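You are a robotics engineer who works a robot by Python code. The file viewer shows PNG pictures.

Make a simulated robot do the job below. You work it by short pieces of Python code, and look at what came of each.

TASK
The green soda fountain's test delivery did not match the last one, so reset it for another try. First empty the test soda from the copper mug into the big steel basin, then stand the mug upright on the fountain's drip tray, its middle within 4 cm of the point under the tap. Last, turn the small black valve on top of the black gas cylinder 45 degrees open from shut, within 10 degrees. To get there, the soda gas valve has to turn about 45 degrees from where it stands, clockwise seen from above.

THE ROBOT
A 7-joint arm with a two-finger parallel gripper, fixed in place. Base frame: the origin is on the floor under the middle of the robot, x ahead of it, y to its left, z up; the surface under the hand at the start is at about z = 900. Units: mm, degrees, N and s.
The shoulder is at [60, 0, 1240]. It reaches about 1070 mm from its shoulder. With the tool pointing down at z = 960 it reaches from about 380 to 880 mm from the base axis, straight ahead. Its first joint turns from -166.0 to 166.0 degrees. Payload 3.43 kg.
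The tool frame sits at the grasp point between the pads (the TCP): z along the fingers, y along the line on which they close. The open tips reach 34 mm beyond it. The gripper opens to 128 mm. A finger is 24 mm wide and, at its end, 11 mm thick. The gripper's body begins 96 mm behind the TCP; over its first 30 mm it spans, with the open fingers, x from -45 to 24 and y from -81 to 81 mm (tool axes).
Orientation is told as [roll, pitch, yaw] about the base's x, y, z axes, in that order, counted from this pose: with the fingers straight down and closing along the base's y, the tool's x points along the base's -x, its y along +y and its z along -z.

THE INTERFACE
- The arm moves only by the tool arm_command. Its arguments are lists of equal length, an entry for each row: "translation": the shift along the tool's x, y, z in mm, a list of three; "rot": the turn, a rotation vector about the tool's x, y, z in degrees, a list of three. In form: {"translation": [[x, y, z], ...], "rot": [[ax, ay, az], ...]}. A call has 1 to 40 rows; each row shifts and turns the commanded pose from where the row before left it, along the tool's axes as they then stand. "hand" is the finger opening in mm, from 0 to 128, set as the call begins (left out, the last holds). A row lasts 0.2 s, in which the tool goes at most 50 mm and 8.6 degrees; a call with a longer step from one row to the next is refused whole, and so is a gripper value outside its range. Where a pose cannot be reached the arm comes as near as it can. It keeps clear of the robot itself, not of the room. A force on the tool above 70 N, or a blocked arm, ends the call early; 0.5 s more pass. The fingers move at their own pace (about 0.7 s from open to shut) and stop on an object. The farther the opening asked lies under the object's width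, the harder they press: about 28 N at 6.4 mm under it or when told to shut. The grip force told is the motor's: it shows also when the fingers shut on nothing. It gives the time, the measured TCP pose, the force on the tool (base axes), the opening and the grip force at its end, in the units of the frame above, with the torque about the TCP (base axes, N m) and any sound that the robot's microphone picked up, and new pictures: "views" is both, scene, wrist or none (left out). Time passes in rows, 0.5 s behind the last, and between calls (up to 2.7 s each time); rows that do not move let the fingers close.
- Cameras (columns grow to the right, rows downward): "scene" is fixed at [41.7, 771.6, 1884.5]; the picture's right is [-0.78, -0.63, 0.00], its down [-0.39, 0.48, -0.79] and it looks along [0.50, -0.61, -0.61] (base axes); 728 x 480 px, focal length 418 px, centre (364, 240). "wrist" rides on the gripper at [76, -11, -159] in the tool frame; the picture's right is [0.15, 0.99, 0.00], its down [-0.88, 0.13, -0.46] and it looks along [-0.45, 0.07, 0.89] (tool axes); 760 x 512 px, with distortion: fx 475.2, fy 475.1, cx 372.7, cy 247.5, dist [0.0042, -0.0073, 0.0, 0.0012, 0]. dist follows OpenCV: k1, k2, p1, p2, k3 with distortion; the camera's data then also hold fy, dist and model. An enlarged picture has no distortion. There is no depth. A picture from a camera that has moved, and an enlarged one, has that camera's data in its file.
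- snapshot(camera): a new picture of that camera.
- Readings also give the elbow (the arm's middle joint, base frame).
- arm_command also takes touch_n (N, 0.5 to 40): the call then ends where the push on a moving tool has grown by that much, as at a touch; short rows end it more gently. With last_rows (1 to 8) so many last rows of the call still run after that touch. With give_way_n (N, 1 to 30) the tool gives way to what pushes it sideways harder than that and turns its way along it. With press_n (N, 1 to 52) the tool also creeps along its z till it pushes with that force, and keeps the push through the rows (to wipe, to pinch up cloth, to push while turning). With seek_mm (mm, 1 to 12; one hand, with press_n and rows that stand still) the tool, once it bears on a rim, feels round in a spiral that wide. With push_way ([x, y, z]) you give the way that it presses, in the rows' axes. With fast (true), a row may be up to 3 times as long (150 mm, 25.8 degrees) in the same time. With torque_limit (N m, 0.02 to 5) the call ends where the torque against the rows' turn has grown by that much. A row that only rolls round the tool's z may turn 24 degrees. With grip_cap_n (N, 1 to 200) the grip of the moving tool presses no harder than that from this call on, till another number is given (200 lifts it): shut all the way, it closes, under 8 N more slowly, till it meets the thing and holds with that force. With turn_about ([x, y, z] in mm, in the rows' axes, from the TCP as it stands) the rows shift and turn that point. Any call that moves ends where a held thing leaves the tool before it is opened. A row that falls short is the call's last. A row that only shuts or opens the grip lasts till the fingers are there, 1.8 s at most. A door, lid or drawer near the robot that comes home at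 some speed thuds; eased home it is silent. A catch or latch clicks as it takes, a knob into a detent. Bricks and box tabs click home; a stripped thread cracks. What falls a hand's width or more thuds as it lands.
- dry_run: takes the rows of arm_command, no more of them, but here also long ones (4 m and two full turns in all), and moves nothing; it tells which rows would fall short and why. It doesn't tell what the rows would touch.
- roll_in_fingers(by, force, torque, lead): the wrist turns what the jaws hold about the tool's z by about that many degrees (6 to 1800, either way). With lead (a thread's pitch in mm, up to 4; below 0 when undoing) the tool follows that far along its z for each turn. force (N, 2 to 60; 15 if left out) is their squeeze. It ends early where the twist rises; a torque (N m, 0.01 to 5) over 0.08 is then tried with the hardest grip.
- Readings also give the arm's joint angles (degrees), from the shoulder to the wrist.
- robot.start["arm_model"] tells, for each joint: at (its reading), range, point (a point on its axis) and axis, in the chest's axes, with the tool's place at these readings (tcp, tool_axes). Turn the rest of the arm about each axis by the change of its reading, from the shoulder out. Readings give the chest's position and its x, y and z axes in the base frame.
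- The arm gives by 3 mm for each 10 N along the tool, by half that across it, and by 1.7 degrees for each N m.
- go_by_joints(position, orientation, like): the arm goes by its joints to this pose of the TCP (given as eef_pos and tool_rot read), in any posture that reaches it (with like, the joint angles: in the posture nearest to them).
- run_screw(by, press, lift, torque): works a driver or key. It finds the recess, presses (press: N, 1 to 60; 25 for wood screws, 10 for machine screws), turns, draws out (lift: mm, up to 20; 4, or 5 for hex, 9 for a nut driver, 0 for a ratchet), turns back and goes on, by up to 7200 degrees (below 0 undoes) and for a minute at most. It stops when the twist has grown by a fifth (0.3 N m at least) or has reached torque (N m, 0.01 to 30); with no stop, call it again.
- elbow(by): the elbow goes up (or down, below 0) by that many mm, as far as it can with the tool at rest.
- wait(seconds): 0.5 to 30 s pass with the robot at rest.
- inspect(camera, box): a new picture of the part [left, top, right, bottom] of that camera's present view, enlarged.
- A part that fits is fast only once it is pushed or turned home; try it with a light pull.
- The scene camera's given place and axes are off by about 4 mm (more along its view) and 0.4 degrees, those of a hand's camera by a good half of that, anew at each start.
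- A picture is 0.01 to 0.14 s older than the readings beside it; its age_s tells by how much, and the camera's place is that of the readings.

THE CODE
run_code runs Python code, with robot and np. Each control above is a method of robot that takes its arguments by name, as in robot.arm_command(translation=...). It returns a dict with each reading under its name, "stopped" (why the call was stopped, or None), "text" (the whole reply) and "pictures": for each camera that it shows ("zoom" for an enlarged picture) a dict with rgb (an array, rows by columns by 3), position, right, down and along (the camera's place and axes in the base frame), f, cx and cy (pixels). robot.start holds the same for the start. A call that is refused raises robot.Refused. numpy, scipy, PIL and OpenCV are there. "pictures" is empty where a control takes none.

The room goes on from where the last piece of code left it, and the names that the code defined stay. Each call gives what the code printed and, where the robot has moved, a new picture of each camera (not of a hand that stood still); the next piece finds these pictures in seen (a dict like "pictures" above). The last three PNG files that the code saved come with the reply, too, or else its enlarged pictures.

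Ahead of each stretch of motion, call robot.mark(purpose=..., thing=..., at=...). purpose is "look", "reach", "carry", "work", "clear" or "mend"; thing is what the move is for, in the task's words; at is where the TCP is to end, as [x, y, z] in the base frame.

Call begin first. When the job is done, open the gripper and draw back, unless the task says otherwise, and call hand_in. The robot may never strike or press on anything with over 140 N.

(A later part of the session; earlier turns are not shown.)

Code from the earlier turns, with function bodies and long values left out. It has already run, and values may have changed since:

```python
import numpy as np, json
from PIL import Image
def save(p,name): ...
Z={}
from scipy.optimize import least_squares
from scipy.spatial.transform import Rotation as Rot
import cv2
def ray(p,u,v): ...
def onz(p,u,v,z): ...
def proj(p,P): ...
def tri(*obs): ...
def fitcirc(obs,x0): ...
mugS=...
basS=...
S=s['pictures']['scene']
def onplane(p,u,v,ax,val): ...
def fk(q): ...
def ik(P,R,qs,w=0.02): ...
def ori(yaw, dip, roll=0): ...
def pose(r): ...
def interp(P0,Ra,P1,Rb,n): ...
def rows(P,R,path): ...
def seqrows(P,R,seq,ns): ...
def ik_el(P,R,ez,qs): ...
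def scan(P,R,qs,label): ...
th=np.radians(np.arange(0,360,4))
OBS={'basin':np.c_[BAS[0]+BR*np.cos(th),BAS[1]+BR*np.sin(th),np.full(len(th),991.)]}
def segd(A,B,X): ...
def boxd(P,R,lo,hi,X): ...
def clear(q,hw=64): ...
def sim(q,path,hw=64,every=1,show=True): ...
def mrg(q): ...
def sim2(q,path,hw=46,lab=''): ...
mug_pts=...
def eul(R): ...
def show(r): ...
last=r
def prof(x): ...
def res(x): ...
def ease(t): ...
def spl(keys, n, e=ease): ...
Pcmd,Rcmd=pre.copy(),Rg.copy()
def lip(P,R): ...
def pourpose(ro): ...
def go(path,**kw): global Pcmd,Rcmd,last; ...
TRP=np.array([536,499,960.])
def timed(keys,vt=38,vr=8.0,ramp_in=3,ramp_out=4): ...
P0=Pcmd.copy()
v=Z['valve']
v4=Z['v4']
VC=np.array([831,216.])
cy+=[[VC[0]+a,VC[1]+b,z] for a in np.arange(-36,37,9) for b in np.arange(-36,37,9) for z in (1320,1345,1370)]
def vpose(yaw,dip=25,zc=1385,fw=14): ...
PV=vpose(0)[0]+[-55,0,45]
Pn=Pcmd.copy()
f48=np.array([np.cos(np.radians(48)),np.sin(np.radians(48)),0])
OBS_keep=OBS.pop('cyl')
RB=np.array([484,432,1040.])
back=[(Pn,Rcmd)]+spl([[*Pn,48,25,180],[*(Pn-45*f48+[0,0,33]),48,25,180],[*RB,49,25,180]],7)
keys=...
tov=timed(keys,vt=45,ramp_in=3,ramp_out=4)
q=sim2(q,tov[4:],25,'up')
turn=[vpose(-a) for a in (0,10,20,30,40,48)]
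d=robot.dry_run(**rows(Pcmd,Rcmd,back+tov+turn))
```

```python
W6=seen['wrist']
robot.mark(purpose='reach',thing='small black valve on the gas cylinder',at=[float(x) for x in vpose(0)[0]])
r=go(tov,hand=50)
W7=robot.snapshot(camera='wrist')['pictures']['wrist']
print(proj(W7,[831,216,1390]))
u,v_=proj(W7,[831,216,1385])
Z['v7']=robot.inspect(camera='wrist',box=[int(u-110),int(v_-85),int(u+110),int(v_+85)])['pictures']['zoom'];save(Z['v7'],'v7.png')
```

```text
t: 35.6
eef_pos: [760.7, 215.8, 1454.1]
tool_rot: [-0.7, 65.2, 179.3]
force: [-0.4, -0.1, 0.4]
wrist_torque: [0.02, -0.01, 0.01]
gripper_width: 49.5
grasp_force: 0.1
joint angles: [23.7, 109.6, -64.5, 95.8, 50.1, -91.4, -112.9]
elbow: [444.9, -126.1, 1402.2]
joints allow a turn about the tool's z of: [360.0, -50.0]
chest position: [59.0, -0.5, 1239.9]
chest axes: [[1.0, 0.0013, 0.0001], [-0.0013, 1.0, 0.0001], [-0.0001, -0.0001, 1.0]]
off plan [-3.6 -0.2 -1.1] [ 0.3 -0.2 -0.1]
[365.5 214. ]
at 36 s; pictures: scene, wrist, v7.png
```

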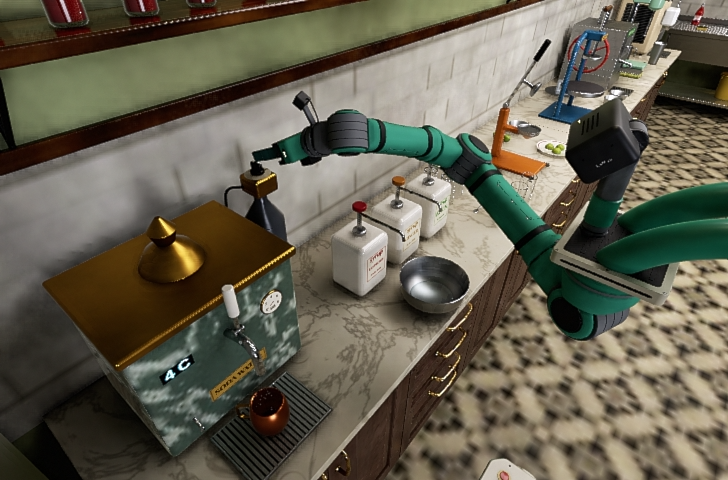

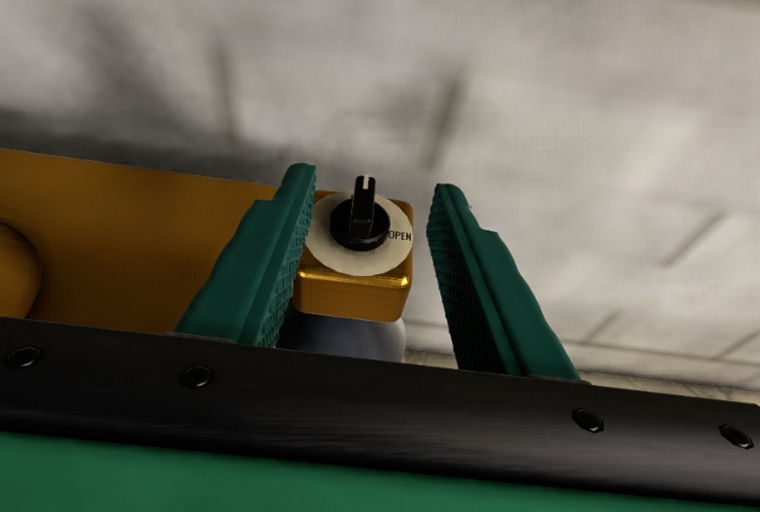

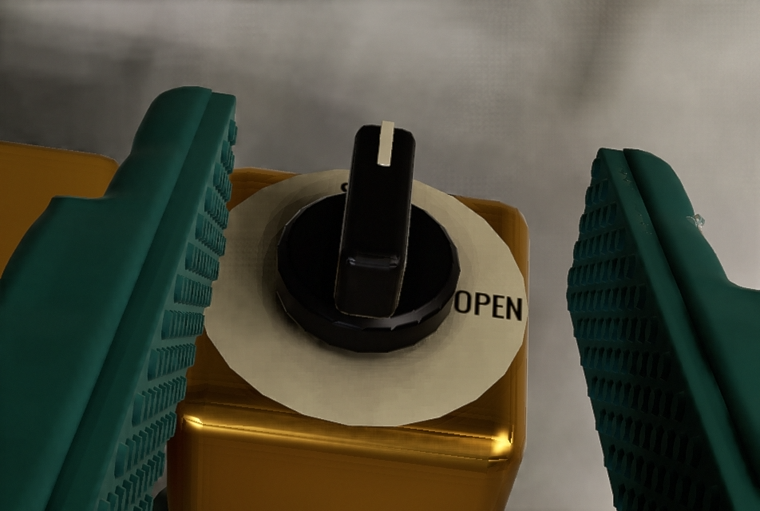

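```python
v7=Z['v7']
print(v7['position'],W7['position'])
g=np.clip((v7['rgb']/255.)**0.5*255,0,255).astype(np.uint8);Image.fromarray(g[90:450,170:560]).resize((1170,1080),Image.LANCZOS).save('g7.png')
g=np.clip((v['rgb']/255.)**0.5*255,0,255).astype(np.uint8);Image.fromarray(g[80:300,215:495]).resize((1120,880),Image.LANCZOS).save('g0.png')
print('corner',tri((v7,503,440),(v4,185,372)),tri((v7,503,440),(v,469,200)))
print('mark rear',tri((v7,384,165),(v,326,117)))
print('blade rear top',tri((v7,374,263),(v4,190,428)),tri((v7,374,263),(v,370,138)))
dial7=[(300,175),(245,200),(204,315),(240,381),(275,405),(320,421),(372,427),(425,421),(470,403),(505,371),(527,325),(523,272),(497,231),(455,199)]
dialS=[(256,202),(265,183),(283,170),(275,227),(300,237),(335,240),(375,235),(410,223),(435,205),(440,188),(432,171),(405,156)]
print('dial',fitcirc([(v7,dial7),(v,dialS)],[831,216,1372,35]))
for z in (1368,1371,1374,1377):
    X=np.array([onz(v7,a,b,z) for a,b in dial7])[:,:2]
    ff=least_squares(lambda x:np.linalg.norm(X-x[:2],axis=1)-x[2],[831,216,35]);print(z,ff.x,round(np.std(ff.fun),2))
for z in (1398,1401,1404):
    a=onz(v7,387,124,z);b=onz(v7,374,260,z);print(z,a,b,(a+b)/2,np.degrees(np.arctan2(*(a-b)[1::-1])),onz(v7,348,200,z),onz(v7,410,200,z))
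a=onz(v7,192,422,1368);b=onz(v7,503,440,1368);print('box edge',a,b,np.degrees(np.arctan2(*(a-b)[1::-1])))
```

```text
[ 648.4  226.  1590.8] [ 648.4  226.  1590.8]
corner (array([ 804.5,  188.7, 1366.9]), [np.float64(0.4), np.float64(0.4)]) (array([ 799.6,  189.4, 1374. ]), [np.float64(0.4), np.float64(0.4)])
mark rear (array([ 834.9,  218.6, 1407.1]), [np.float64(0.8), np.float64(0.8)])
blade rear top (array([ 817.4,  218.7, 1397.5]), [np.float64(1.1), np.float64(1.1)]) (array([ 811.2,  218.5, 1406.7]), [np.float64(0.6), np.float64(0.6)])
dial (array([ 828.7,  218.9, 1378.5,   32.8]), np.float64(0.7412107675115609))
1368 [836.9 218.   34. ] 0.36
1371 [834.3 218.1  33.6] 0.36
1374 [831.8 218.2  33.1] 0.35
1377 [829.3 218.3  32.6] 0.35
1398 [ 854.3  218.2 1398. ] [ 818.7  218.  1398. ] [ 836.5  218.1 1398. ] 0.3890201933129566 [ 832.6  223.9 1398. ] [ 834.7  212.4 1398. ]
1401 [ 851.1  218.3 1401. ] [ 816.1  218.1 1401. ] [ 833.6  218.2 1401. ] 0.3890201933129517 [ 829.7  224.  1401. ] [ 831.8  212.6 1401. ]
1404 [ 847.9  218.4 1404. ] [ 813.4  218.2 1404. ] [ 830.6  218.3 1404. ] 0.38902019331299126 [ 826.8  224.  1404. ] [ 828.9  212.9 1404. ]
box edge [ 799.3  247.4 1368. ] [ 804.1  188.6 1368. ] 94.72505587356285
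at 36 s; pictures: g7.png, g0.png
```

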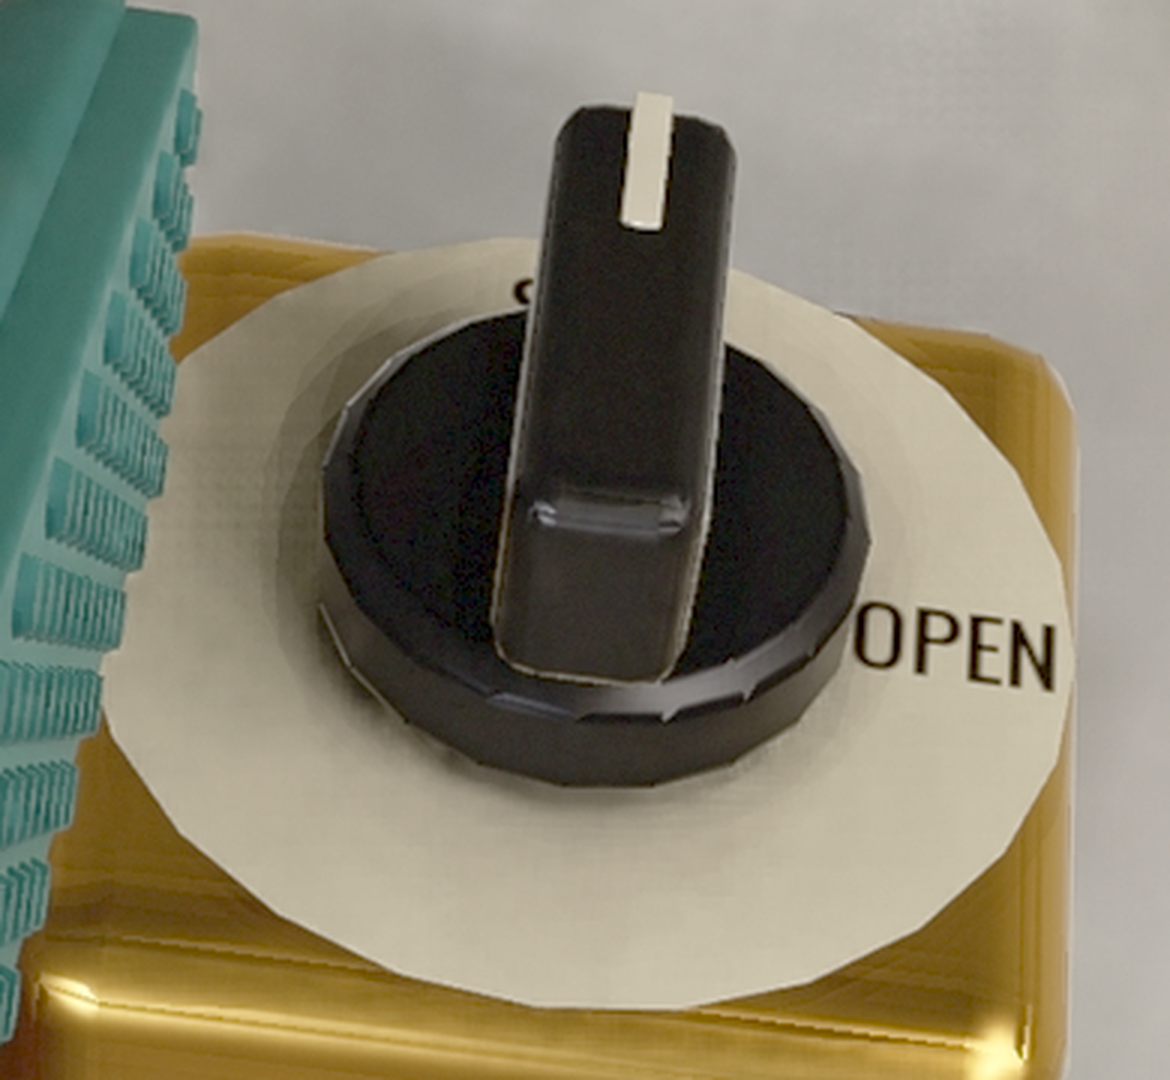

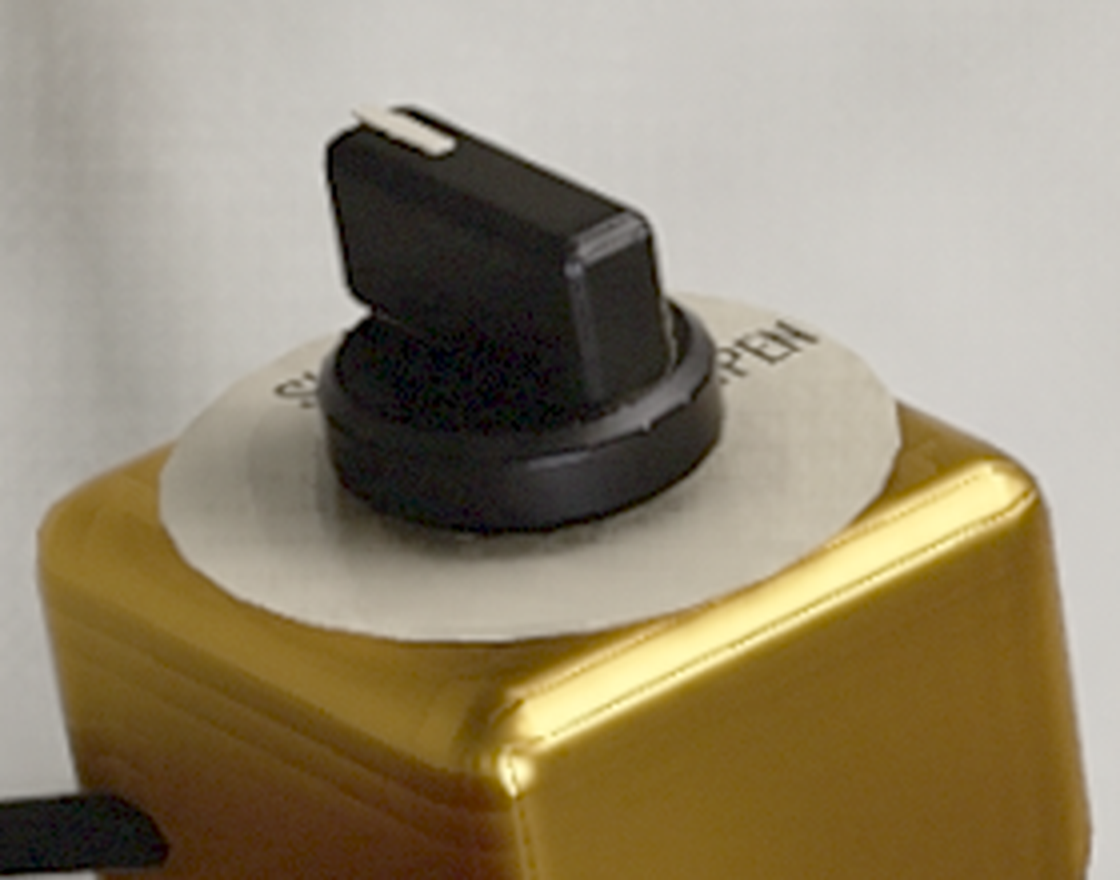

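```python
Z['s7']=robot.inspect(camera='scene',box=[230,125,320,200])['pictures']['zoom']
s7=Z['s7']
def adj(p,x):
    Rr=Rot.from_rotvec(np.radians(x[3:])).as_matrix(); o=dict(p)
    o['position']=np.array(p['position'])+x[:3]
    for k in ('right','down','along'): o[k]=Rr@np.array(p[k])
    return o
corr=[(Z['tray'],(506,317),(451.3,382.3,913)),(Z['tray'],(401,233),(620.4,381.8,913)),(Z['tray'],(229,385),(619.9,617.4,913)),
      (v,(469,200),(804.5,188.7,1366.9))]
def res(x,use=4):
    out=list(x[:3]/4)+list(x[3:]/0.4)
    for p,uv,P in corr[:use]:
        o,d=ray(adj(p,x),*uv);e=np.array(P)-o;out+=list((e-d*(e@d))/1.5)
    for n,pts,c,z,r_ in (('mug',mugS,(490.3,275),995.4,37),('basin',basS,(467.9,-112.3),991,109)):
        p=adj(Z[n],x);out+=[(np.hypot(*(onz(p,a,b,z)[:2]-c))-r_)/3 for a,b in pts]
    return out
for use in (3,4):
    xs=least_squares(res,np.zeros(6),args=(use,)).x;print(np.round(xs,2).tolist())
    va=adj(v,xs)
    print(' dial',fitcirc([(v7,dial7),(va,dialS)],[831,216,1372,35]),'mark',tri((v7,384,165),(va,326,117)),'corner',tri((v7,503,440),(va,469,200)))
Pm,Rm=pose(last)
im=np.clip((s7['rgb']/255.)**0.6*255,0,255).astype(np.uint8).copy()
xs=least_squares(res,np.zeros(6),args=(3,)).x
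for sy in (1,-1):
  for sx in (1,-1):
    for yy in (24.75,35.75):
        a=proj(adj(s7,xs),Pm+Rm@[12*sx,sy*yy,34]);cv2.circle(im,(int(a[0]),int(a[1])),2,(255,0,0),-1)
Image.fromarray(im).save('s7.png')
```

```text
[-2.56, 1.29, 2.84, -0.15, 0.42, 0.15]
 dial (array([ 831.8,  217.5, 1372.9,   33.1]), np.float64(0.8778749094540124)) mark (array([ 836.4,  217.9, 1403.5]), [np.float64(0.8), np.float64(0.8)]) corner (array([ 801.3,  187.9, 1369.6]), [np.float64(1.8), np.float64(1.8)])
[-0.37, 2.79, 3.19, -0.23, 0.57, 0.18]
 dial (array([ 833.3,  217.8, 1371.6,   33.3]), np.float64(0.5427109457478195)) mark (array([ 838.8,  217.9, 1401.5]), [np.float64(0.5), np.float64(0.5)]) corner (array([ 803. ,  188. , 1367.9]), [np.float64(1.2), np.float64(1.2)])
at 36 s; pictures: s7.png
```

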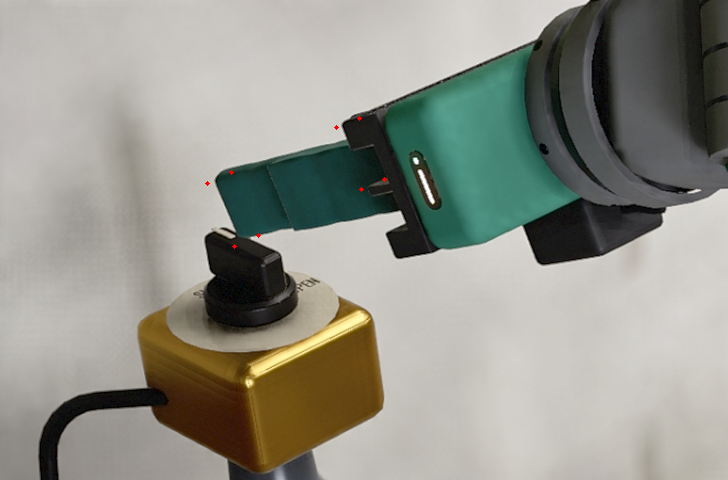

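```python
VC=np.array([832.8,218.0]); Pcmd,Rcmd=pose(last)
OBS.pop('cyl',None)
DIP=27
def vp(a): return vpose(0.4-a,dip=DIP,zc=1386,fw=12)
G,RG=vp(0);print(G)
ts=ease(np.arange(1,7)/6); rv=Rot.from_matrix(Rcmd.T@RG).as_rotvec()
appr=[(Pcmd+(G-Pcmd)*np.array([min(1,t*1.1),min(1,t*1.3),t]),Rcmd@Rot.from_rotvec(rv*t).as_matrix()) for t in ts]
turn=[vp(a) for a in 45.5*ease(np.arange(1,13)/12)]
q=sim(np.array(last['joint angles']),appr,25,every=5);q=sim(q,turn,6,every=2)
d=robot.dry_run(**rows(Pcmd,Rcmd,appr+turn+[vp(50)]));print(d['text'])
if 'every row is in reach' in d['text']:
    robot.mark(purpose='reach',thing='small black valve on the gas cylinder',at=[float(x) for x in G])
    r=go(appr,hand=36)
    Z['v8']=robot.inspect(camera='wrist',box=[270,150,490,330])['pictures']['zoom']
    Z['s8']=robot.inspect(camera='scene',box=[225,135,315,210])['pictures']['zoom']
    for n in ('v8','s8'): Image.fromarray(np.clip((Z[n]['rgb']/255.)**0.6*255,0,255).astype(np.uint8)).save(n+'.png')
```

```text
[ 820.   217.9 1412.1]
1 [ 765.5  216.  1451. ] [  23.3  109.4  -64.9   95.4   49.8  -91.1 -113. ] dq 0 mrg 15 el [ 445.2 -126.7 1400.6] clr 143 fount/fing err 0.0
6 [ 820.   217.9 1412.1] [  21.   106.3  -68.5   88.3   48.   -85.5 -116.4] dq 0 mrg 18 el [ 458.5 -113.4 1376.1] clr 103 fount/fing err 0.0
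1 [ 820.   218.1 1412.1] [  20.6  106.5  -68.7   88.    47.7  -86.2 -115.8] dq 1 mrg 18 el [ 458.9 -110.5 1377.4] clr 109 fount/fing err 0.0
3 [ 820.   219.5 1412.1] [  17.8  107.8  -70.9   85.6   45.8  -90.9 -111.6] dq 3 mrg 16 el [ 461.3  -88.8 1385.7] clr 110 fount/fing err 0.0
5 [ 820.5  221.7 1412.1] [  12.5  109.5  -74.3   80.2   43.4  -97.9 -106.1] dq 4 mrg 14 el [ 464.2  -50.2 1395.7] clr 111 fount/fing err 0.0
7 [ 821.5  224.  1412.1] [   5.8  110.8  -78.3   71.5   41.  -104.8 -101.8] dq 5 mrg 10 el [ 464.8   -2.  1402.1] clr 113 fount/fing err 0.0
9 [ 822.7  225.9 1412.1] [  -0.8  111.4  -81.9   61.2   38.9 -109.6  -99.4] dq 5 mrg 5 el [ 461.4   45.7 1403.8] clr 99 dome/body err 0.0
11 [ 823.6  227.  1412.1] [  -5.6  111.5  -84.3   53.1   37.3 -111.7  -98.7] dq 3 mrg 3 el [ 456.5   79.  1403.1] clr 89 dome/body err 0.0
12 [ 823.7  227.1 1412.1] [  -6.3  111.5  -84.7   51.7   37.1 -111.9  -98.7] dq 1 mrg 3 el [ 455.5   84.2 1402.9] clr 88 dome/body err 0.0
every row is in reach
t: 37.2
eef_pos: [821.7, 219.3, 1413.4]
tool_rot: [0.2, 63.1, -179.3]
force: [0.3, -0.7, 0.4]
wrist_torque: [0.0, -0.02, -0.03]
gripper_width: 35.6
grasp_force: 0.0
joint angles: [20.9, 106.1, -68.2, 88.0, 47.9, -85.6, -117.0]
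elbow: [460.7, -113.7, 1375.2]
joints allow a turn about the tool's z of: [360.0, -60.0]
chest position: [59.4, -0.5, 1239.9]
chest axes: [[1.0, 0.0, 0.0001], [0.0, 1.0, 0.0], [-0.0001, 0.0, 1.0]]
off plan [1.7 1.4 1.3] [-0.1 -0.1  0.1]
at 37 s; pictures: scene, wrist, v8.png, s8.png
```

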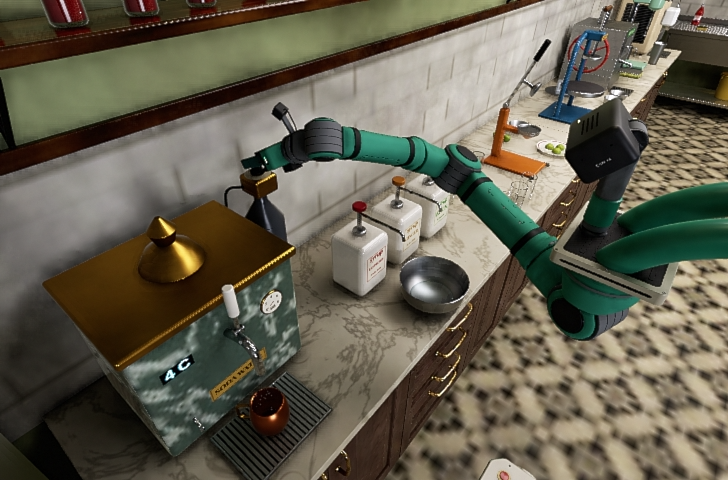

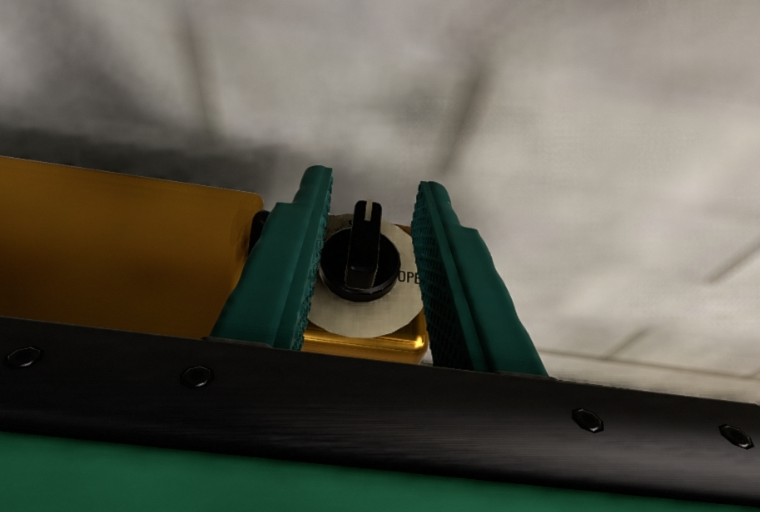

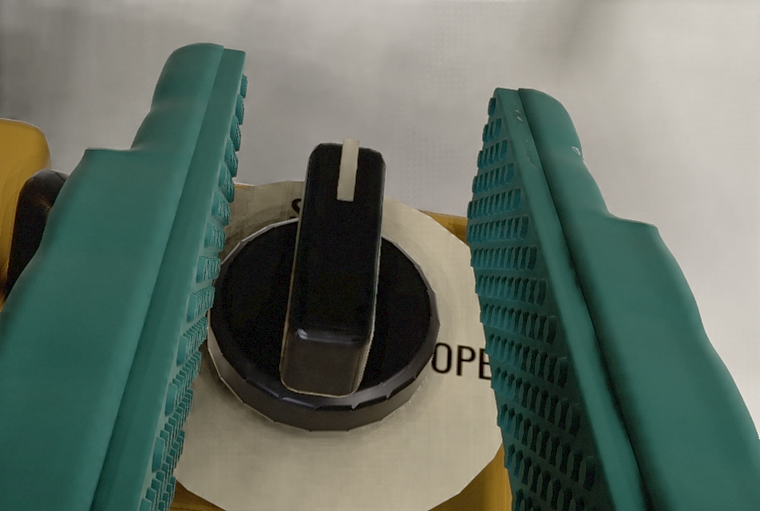

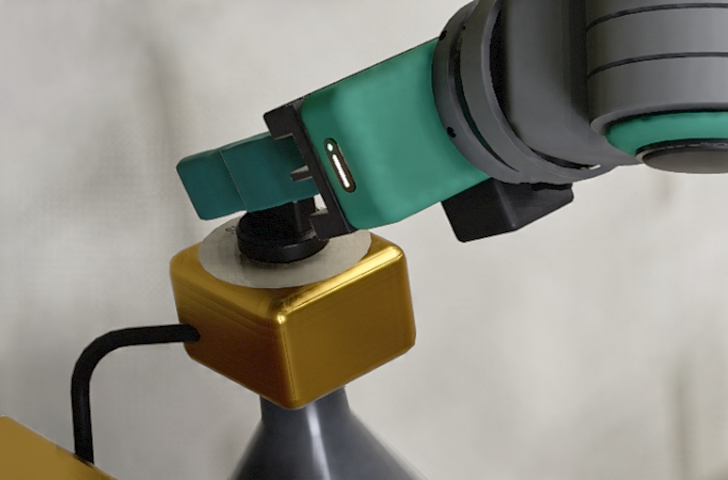

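```python
v8=Z['v8']
print(tri((v7,384,165),(v8,345,200)),tri((v7,387.5,122),(v8,351,140)),tri((v7,374,263),(v8,330,338)))
a=onz(v8,351,140,1402);b=onz(v8,330,334,1401.5);print(a,b,np.degrees(np.arctan2(*(a-b)[1::-1])))
Pcmd,Rcmd=pose(last)
robot.mark(purpose='reach',thing='small black valve on the gas cylinder',at=[float(x) for x in G])
r=go([(G,RG)]*4,hand=0)
```

```text
(array([ 832. ,  219.5, 1408.6]), [np.float64(1.1), np.float64(1.1)]) (array([ 842.7,  219.6, 1409.1]), [np.float64(1.0), np.float64(1.0)]) (array([ 810.8,  219.4, 1406. ]), [np.float64(1.1), np.float64(1.1)])
[ 848.9  220.3 1402. ] [ 814.3  220.3 1401.5] -0.012930872239359799
t: 38.1
eef_pos: [821.7, 219.6, 1411.9]
tool_rot: [0.0, 63.1, -179.9]
force: [1.9, 7.5, 1.6]
mean force: [2.22, 7.28, 1.85]
wrist_torque: [0.02, -0.23, -0.41]
gripper_width: 12.1
grasp_force: 28.4
joint angles: [20.7, 106.1, -68.4, 88.2, 47.5, -86.0, -116.3]
elbow: [457.7, -109.6, 1375.9]
joints allow a turn about the tool's z of: [360.0, -60.0]
chest position: [59.5, -0.2, 1239.9]
chest axes: [[1.0, 0.0002, 0.0], [-0.0002, 1.0, -0.0003], [0.0, 0.0003, 1.0]]
off plan [ 1.7  1.7 -0.2] [ 0.  -0.1 -0.3]
at 38 s; pictures: scene, wrist
```

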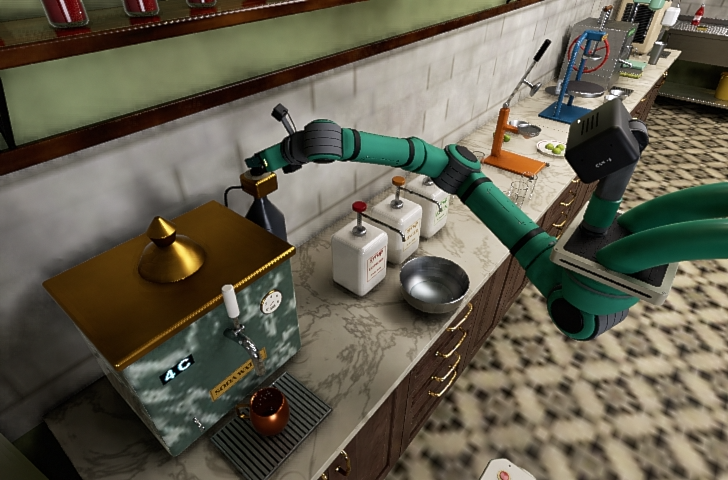

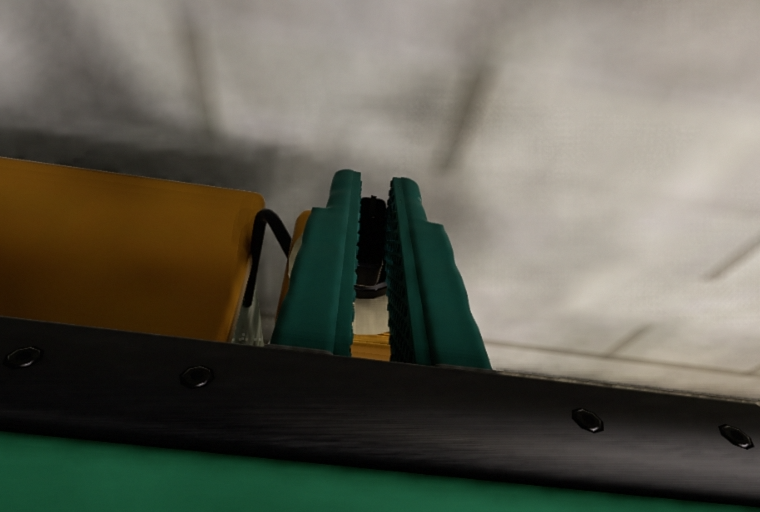

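```python
AXV=np.array([831.0,219.4,0]); G1=np.array([G[0],219.3,G[2]])
def tp(a,t=1):
    Rz=Rot.from_euler('z',-a,degrees=True).as_matrix()
    p=G+(G1-G)*t
    return AXV+Rz@(p-AXV),Rz@RG
angs=45.8*ease(np.arange(1,15)/14)
turn=[tp(a,min(1,(i+1)/2)) for i,a in enumerate(angs)]
robot.mark(purpose='work',thing='turn the small black gas valve 45 degrees open',at=[float(x) for x in turn[-1][0]])
r=go(turn,torque_limit=1.6)
Z['s9']=robot.inspect(camera='scene',box=[215,135,305,210])['pictures']['zoom']
Z['v9']=robot.inspect(camera='wrist',box=[270,150,490,350])['pictures']['zoom']
Z['g9']=robot.inspect(camera='scene',box=[235,275,310,330])['pictures']['zoom'];save(Z['g9'],'g9.png')
for n in ('v9','s9'): Image.fromarray(np.clip((Z[n]['rgb']/255.)**0.6*255,0,255).astype(np.uint8)).save(n+'.png')
```

```text
t: 41.3
eef_pos: [823.3, 228.6, 1412.3]
tool_rot: [-0.1, 62.9, 134.8]
force: [5.7, 5.7, 2.2]
wrist_torque: [0.22, -0.06, 0.1]
gripper_width: 12.1
grasp_force: 27.5
joint angles: [-6.6, 111.2, -83.8, 51.3, 36.2, -112.1, -99.2]
elbow: [456.3, 87.3, 1399.9]
joints allow a turn about the tool's z of: [270.0, -70.0]
chest position: [59.6, -0.1, 1239.9]
chest axes: [[1.0, 0.0, -0.0001], [0.0, 1.0, -0.0004], [0.0001, 0.0004, 1.0]]
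off plan [0.1 1.4 0.2] [0.1 0.  0.3]
at 41 s; pictures: scene, wrist, g9.png, v9.png, s9.png
```

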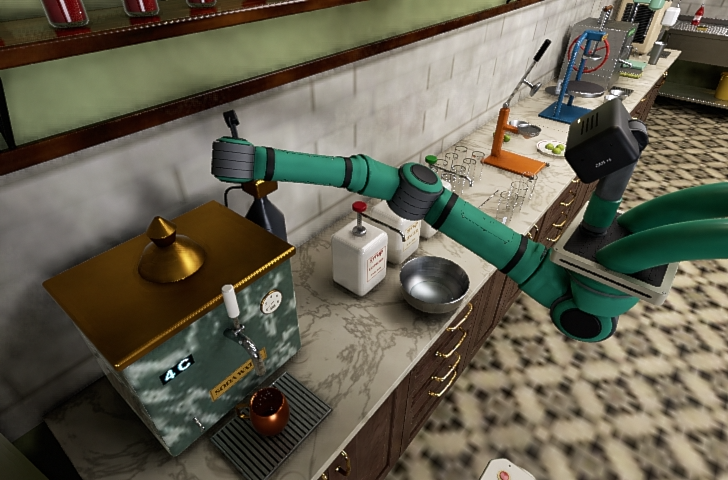

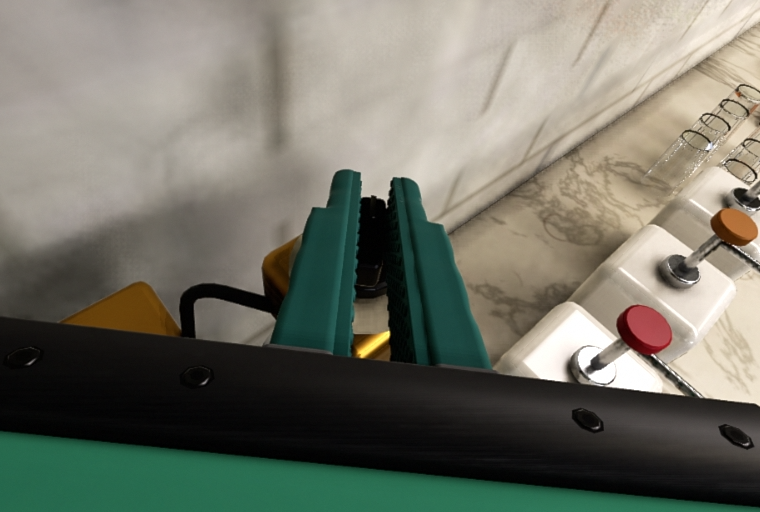

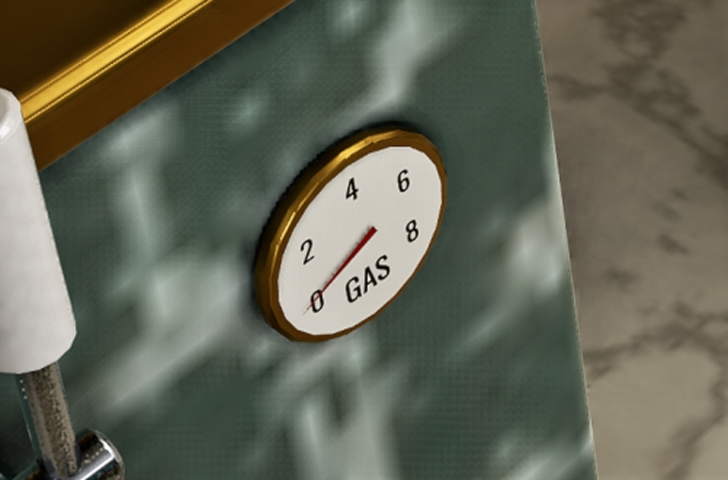

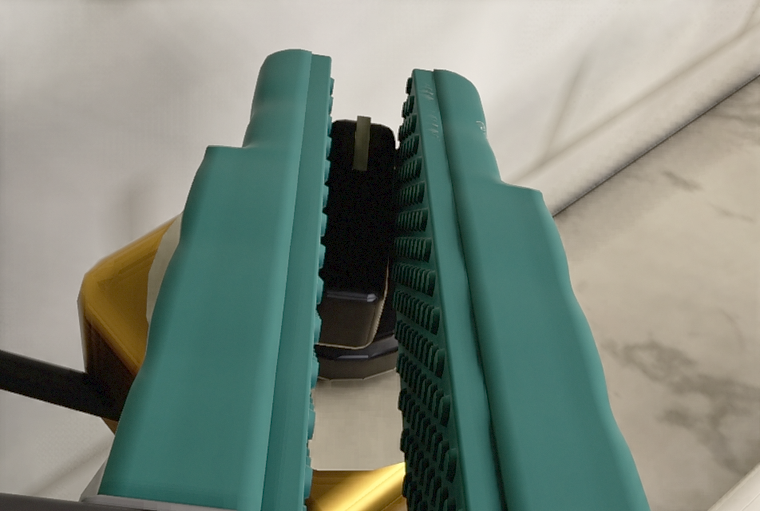

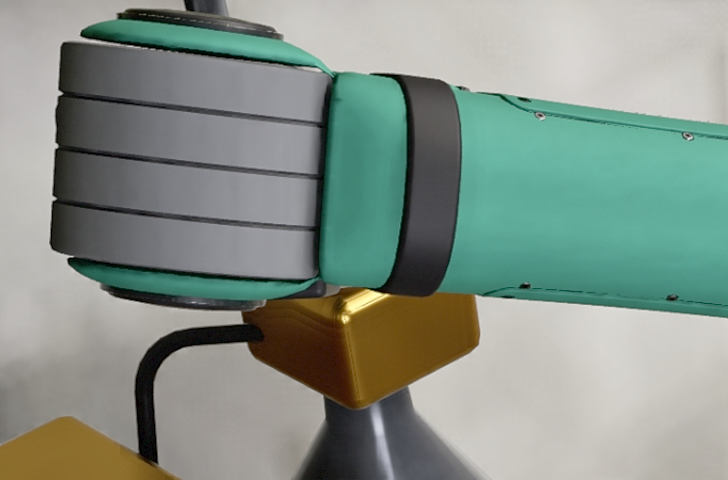

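```python
Pn=Pcmd.copy(); END=np.array([745,232,1480.])
out=[(Pn,Rcmd)]+spl([[*Pn,-45.4,DIP,180],[*(Pn+[-6,5,35]),-44,DIP,180],[*END,-18,DIP,180]],10)
q=sim2(np.array(last['joint angles']),out,22,'out')
d=robot.dry_run(**rows(Pcmd,Rcmd,out));print(d['text'])
if 'every row is in reach' in d['text']:
    robot.mark(purpose='clear',thing='small black valve on the gas cylinder',at=[float(x) for x in END])
    r=go(out,hand=60)
    W10=robot.snapshot(camera='wrist')['pictures']['wrist']
    u,v_=proj(W10,[832,219,1388])
    Z['v10']=robot.inspect(camera='wrist',box=[int(u-90),int(v_-65),int(u+90),int(v_+65)])['pictures']['zoom']
    Z['s10']=robot.inspect(camera='scene',box=[215,145,305,215])['pictures']['zoom']
    for n in ('v10','s10'): Image.fromarray(np.clip((Z[n]['rgb']/255.)**0.6*255,0,255).astype(np.uint8)).save(n+'.png')
```

```text
out end [  11.5  114.2  -68.    84.3   46.1 -108.8 -106.1] el [ 449.4  -41.1 1432. ] mrg 3 j 6 min|q6| 109 dq 8 clr 87 dome/body err 0.0
every row is in reach
t: 44.8
eef_pos: [745.3, 229.8, 1478.8]
tool_rot: [0.1, 62.8, 162.2]
force: [-0.2, -0.2, -0.7]
wrist_torque: [-0.02, -0.03, -0.01]
gripper_width: 59.5
grasp_force: 0.1
joint angles: [11.8, 114.3, -68.1, 84.5, 46.6, -108.7, -106.0]
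elbow: [446.1, -42.9, 1430.8]
joints allow a turn about the tool's z of: [280.0, -20.0]
chest position: [59.5, -0.6, 1239.9]
chest axes: [[1.0, 0.0, 0.0], [0.0, 1.0, 0.0001], [0.0, -0.0001, 1.0]]
off plan [ 0.3 -2.2 -1.2] [0.  0.2 0.1]
at 45 s; pictures: scene, wrist, v10.png, s10.png
```

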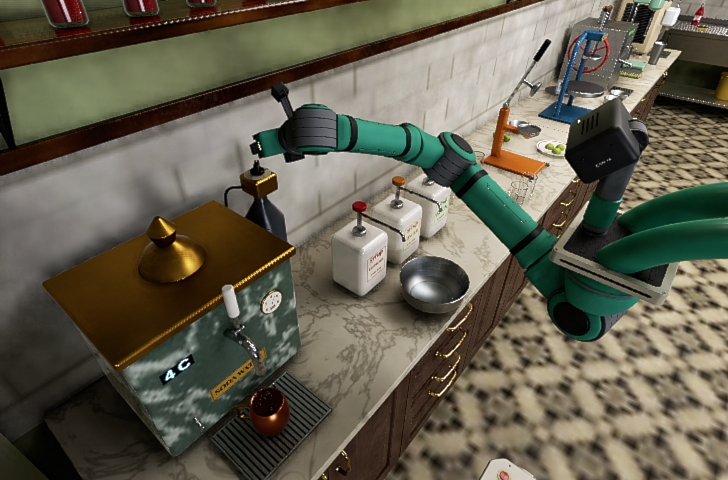

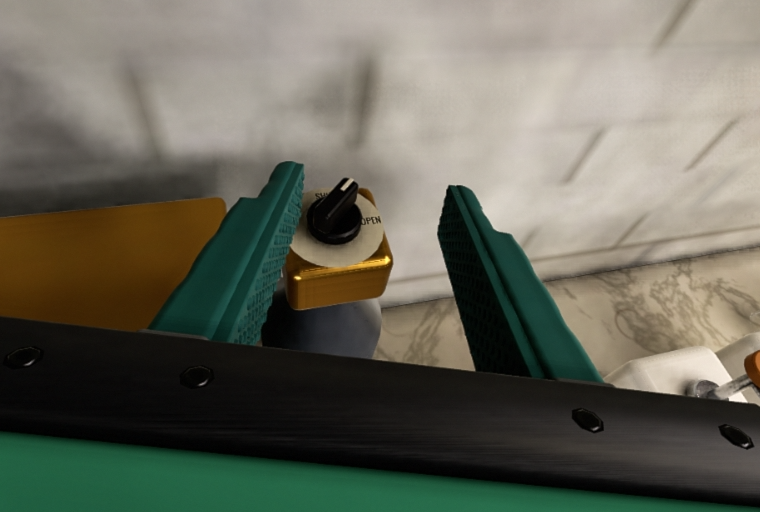

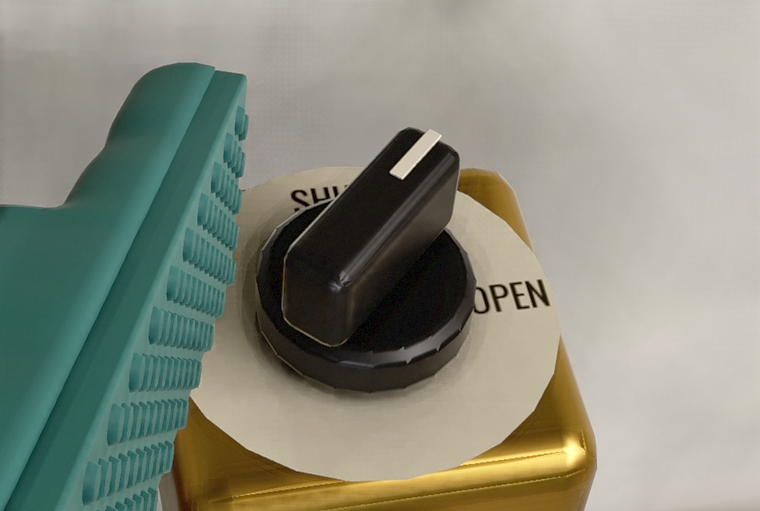

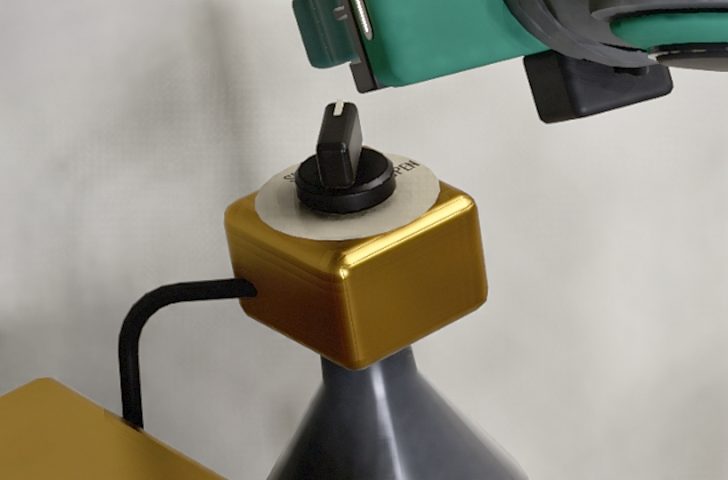

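```python
v10=Z['v10']
for a,b in (((435,132),(397,175)),((435,132),(313,270))):
    A=onz(v10,*a,1402);B=onz(v10,*b,1402);print('pointer',np.degrees(np.arctan2(*(A-B)[1::-1])))
Z['e1']=robot.inspect(camera='scene',box=[205,315,335,480])['pictures']['zoom'];save(Z['e1'],'e1.png')
Z['e2']=robot.inspect(camera='scene',box=[320,190,490,335])['pictures']['zoom'];save(Z['e2'],'e2.png')
t6=Z['tr6']
rim6=[(292,283),(299,262),(318,249),(340,246),(362,255),(374,275),(370,297),(353,313),(328,317),(303,307)]
X=np.array([onz(adj(t6,xs),a,b,1007.5) for a,b in rim6])[:,:2]
print('mug',least_squares(lambda x:np.linalg.norm(X-x[:2],axis=1)-x[2],[536,499,37]).x)
tp_=adj(Z['tap'],xs); root=onplane(tp_,292,252,0,638);print('tap root',root,'spout',onplane(tp_,435,430,1,root[1]))
S1=robot.snapshot(camera='scene')['pictures']['scene']
dimg=np.abs(cv2.GaussianBlur(S1['rgb'].astype(np.float32),(0,0),1)-cv2.GaussianBlur(S['rgb'].astype(np.float32),(0,0),1)).max(2)
Image.fromarray(np.clip(dimg*4,0,255).astype(np.uint8)).save('diff.png')
```

```text
pointer -44.197007562654825
pointer -44.20615435955027
mug [538.2 498.2  36.6]
tap root [ 638.   495.6 1168. ] spout [ 542.4  495.6 1107.1]
at 45 s; pictures: e1.png, e2.png, diff.png
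```

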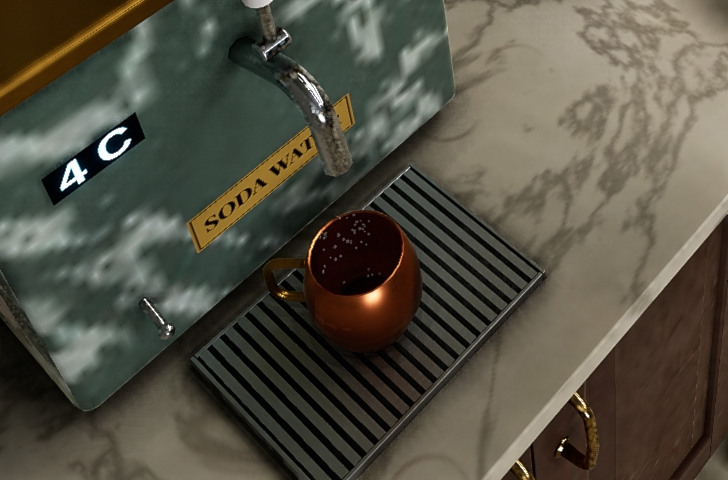

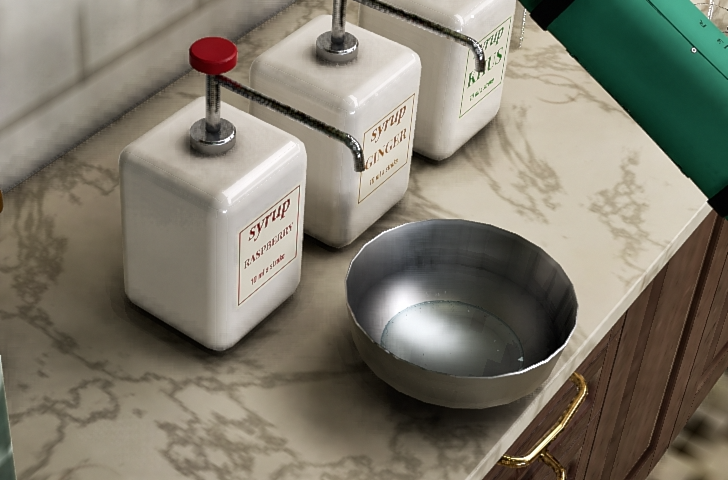

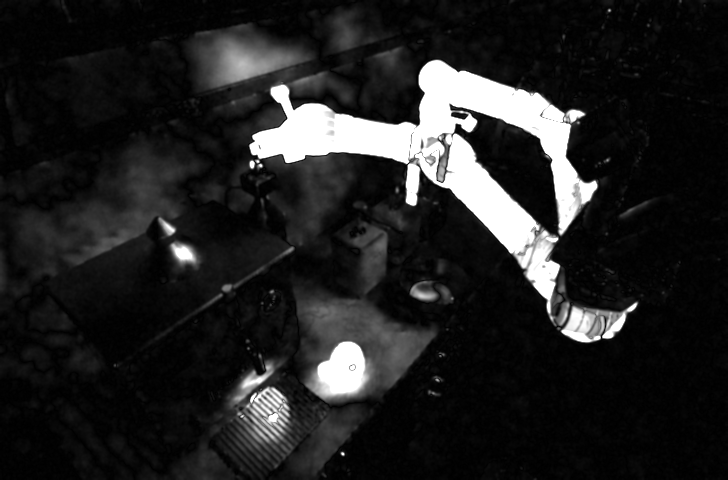

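Request:
hand_in()

```text
Handed in.
```

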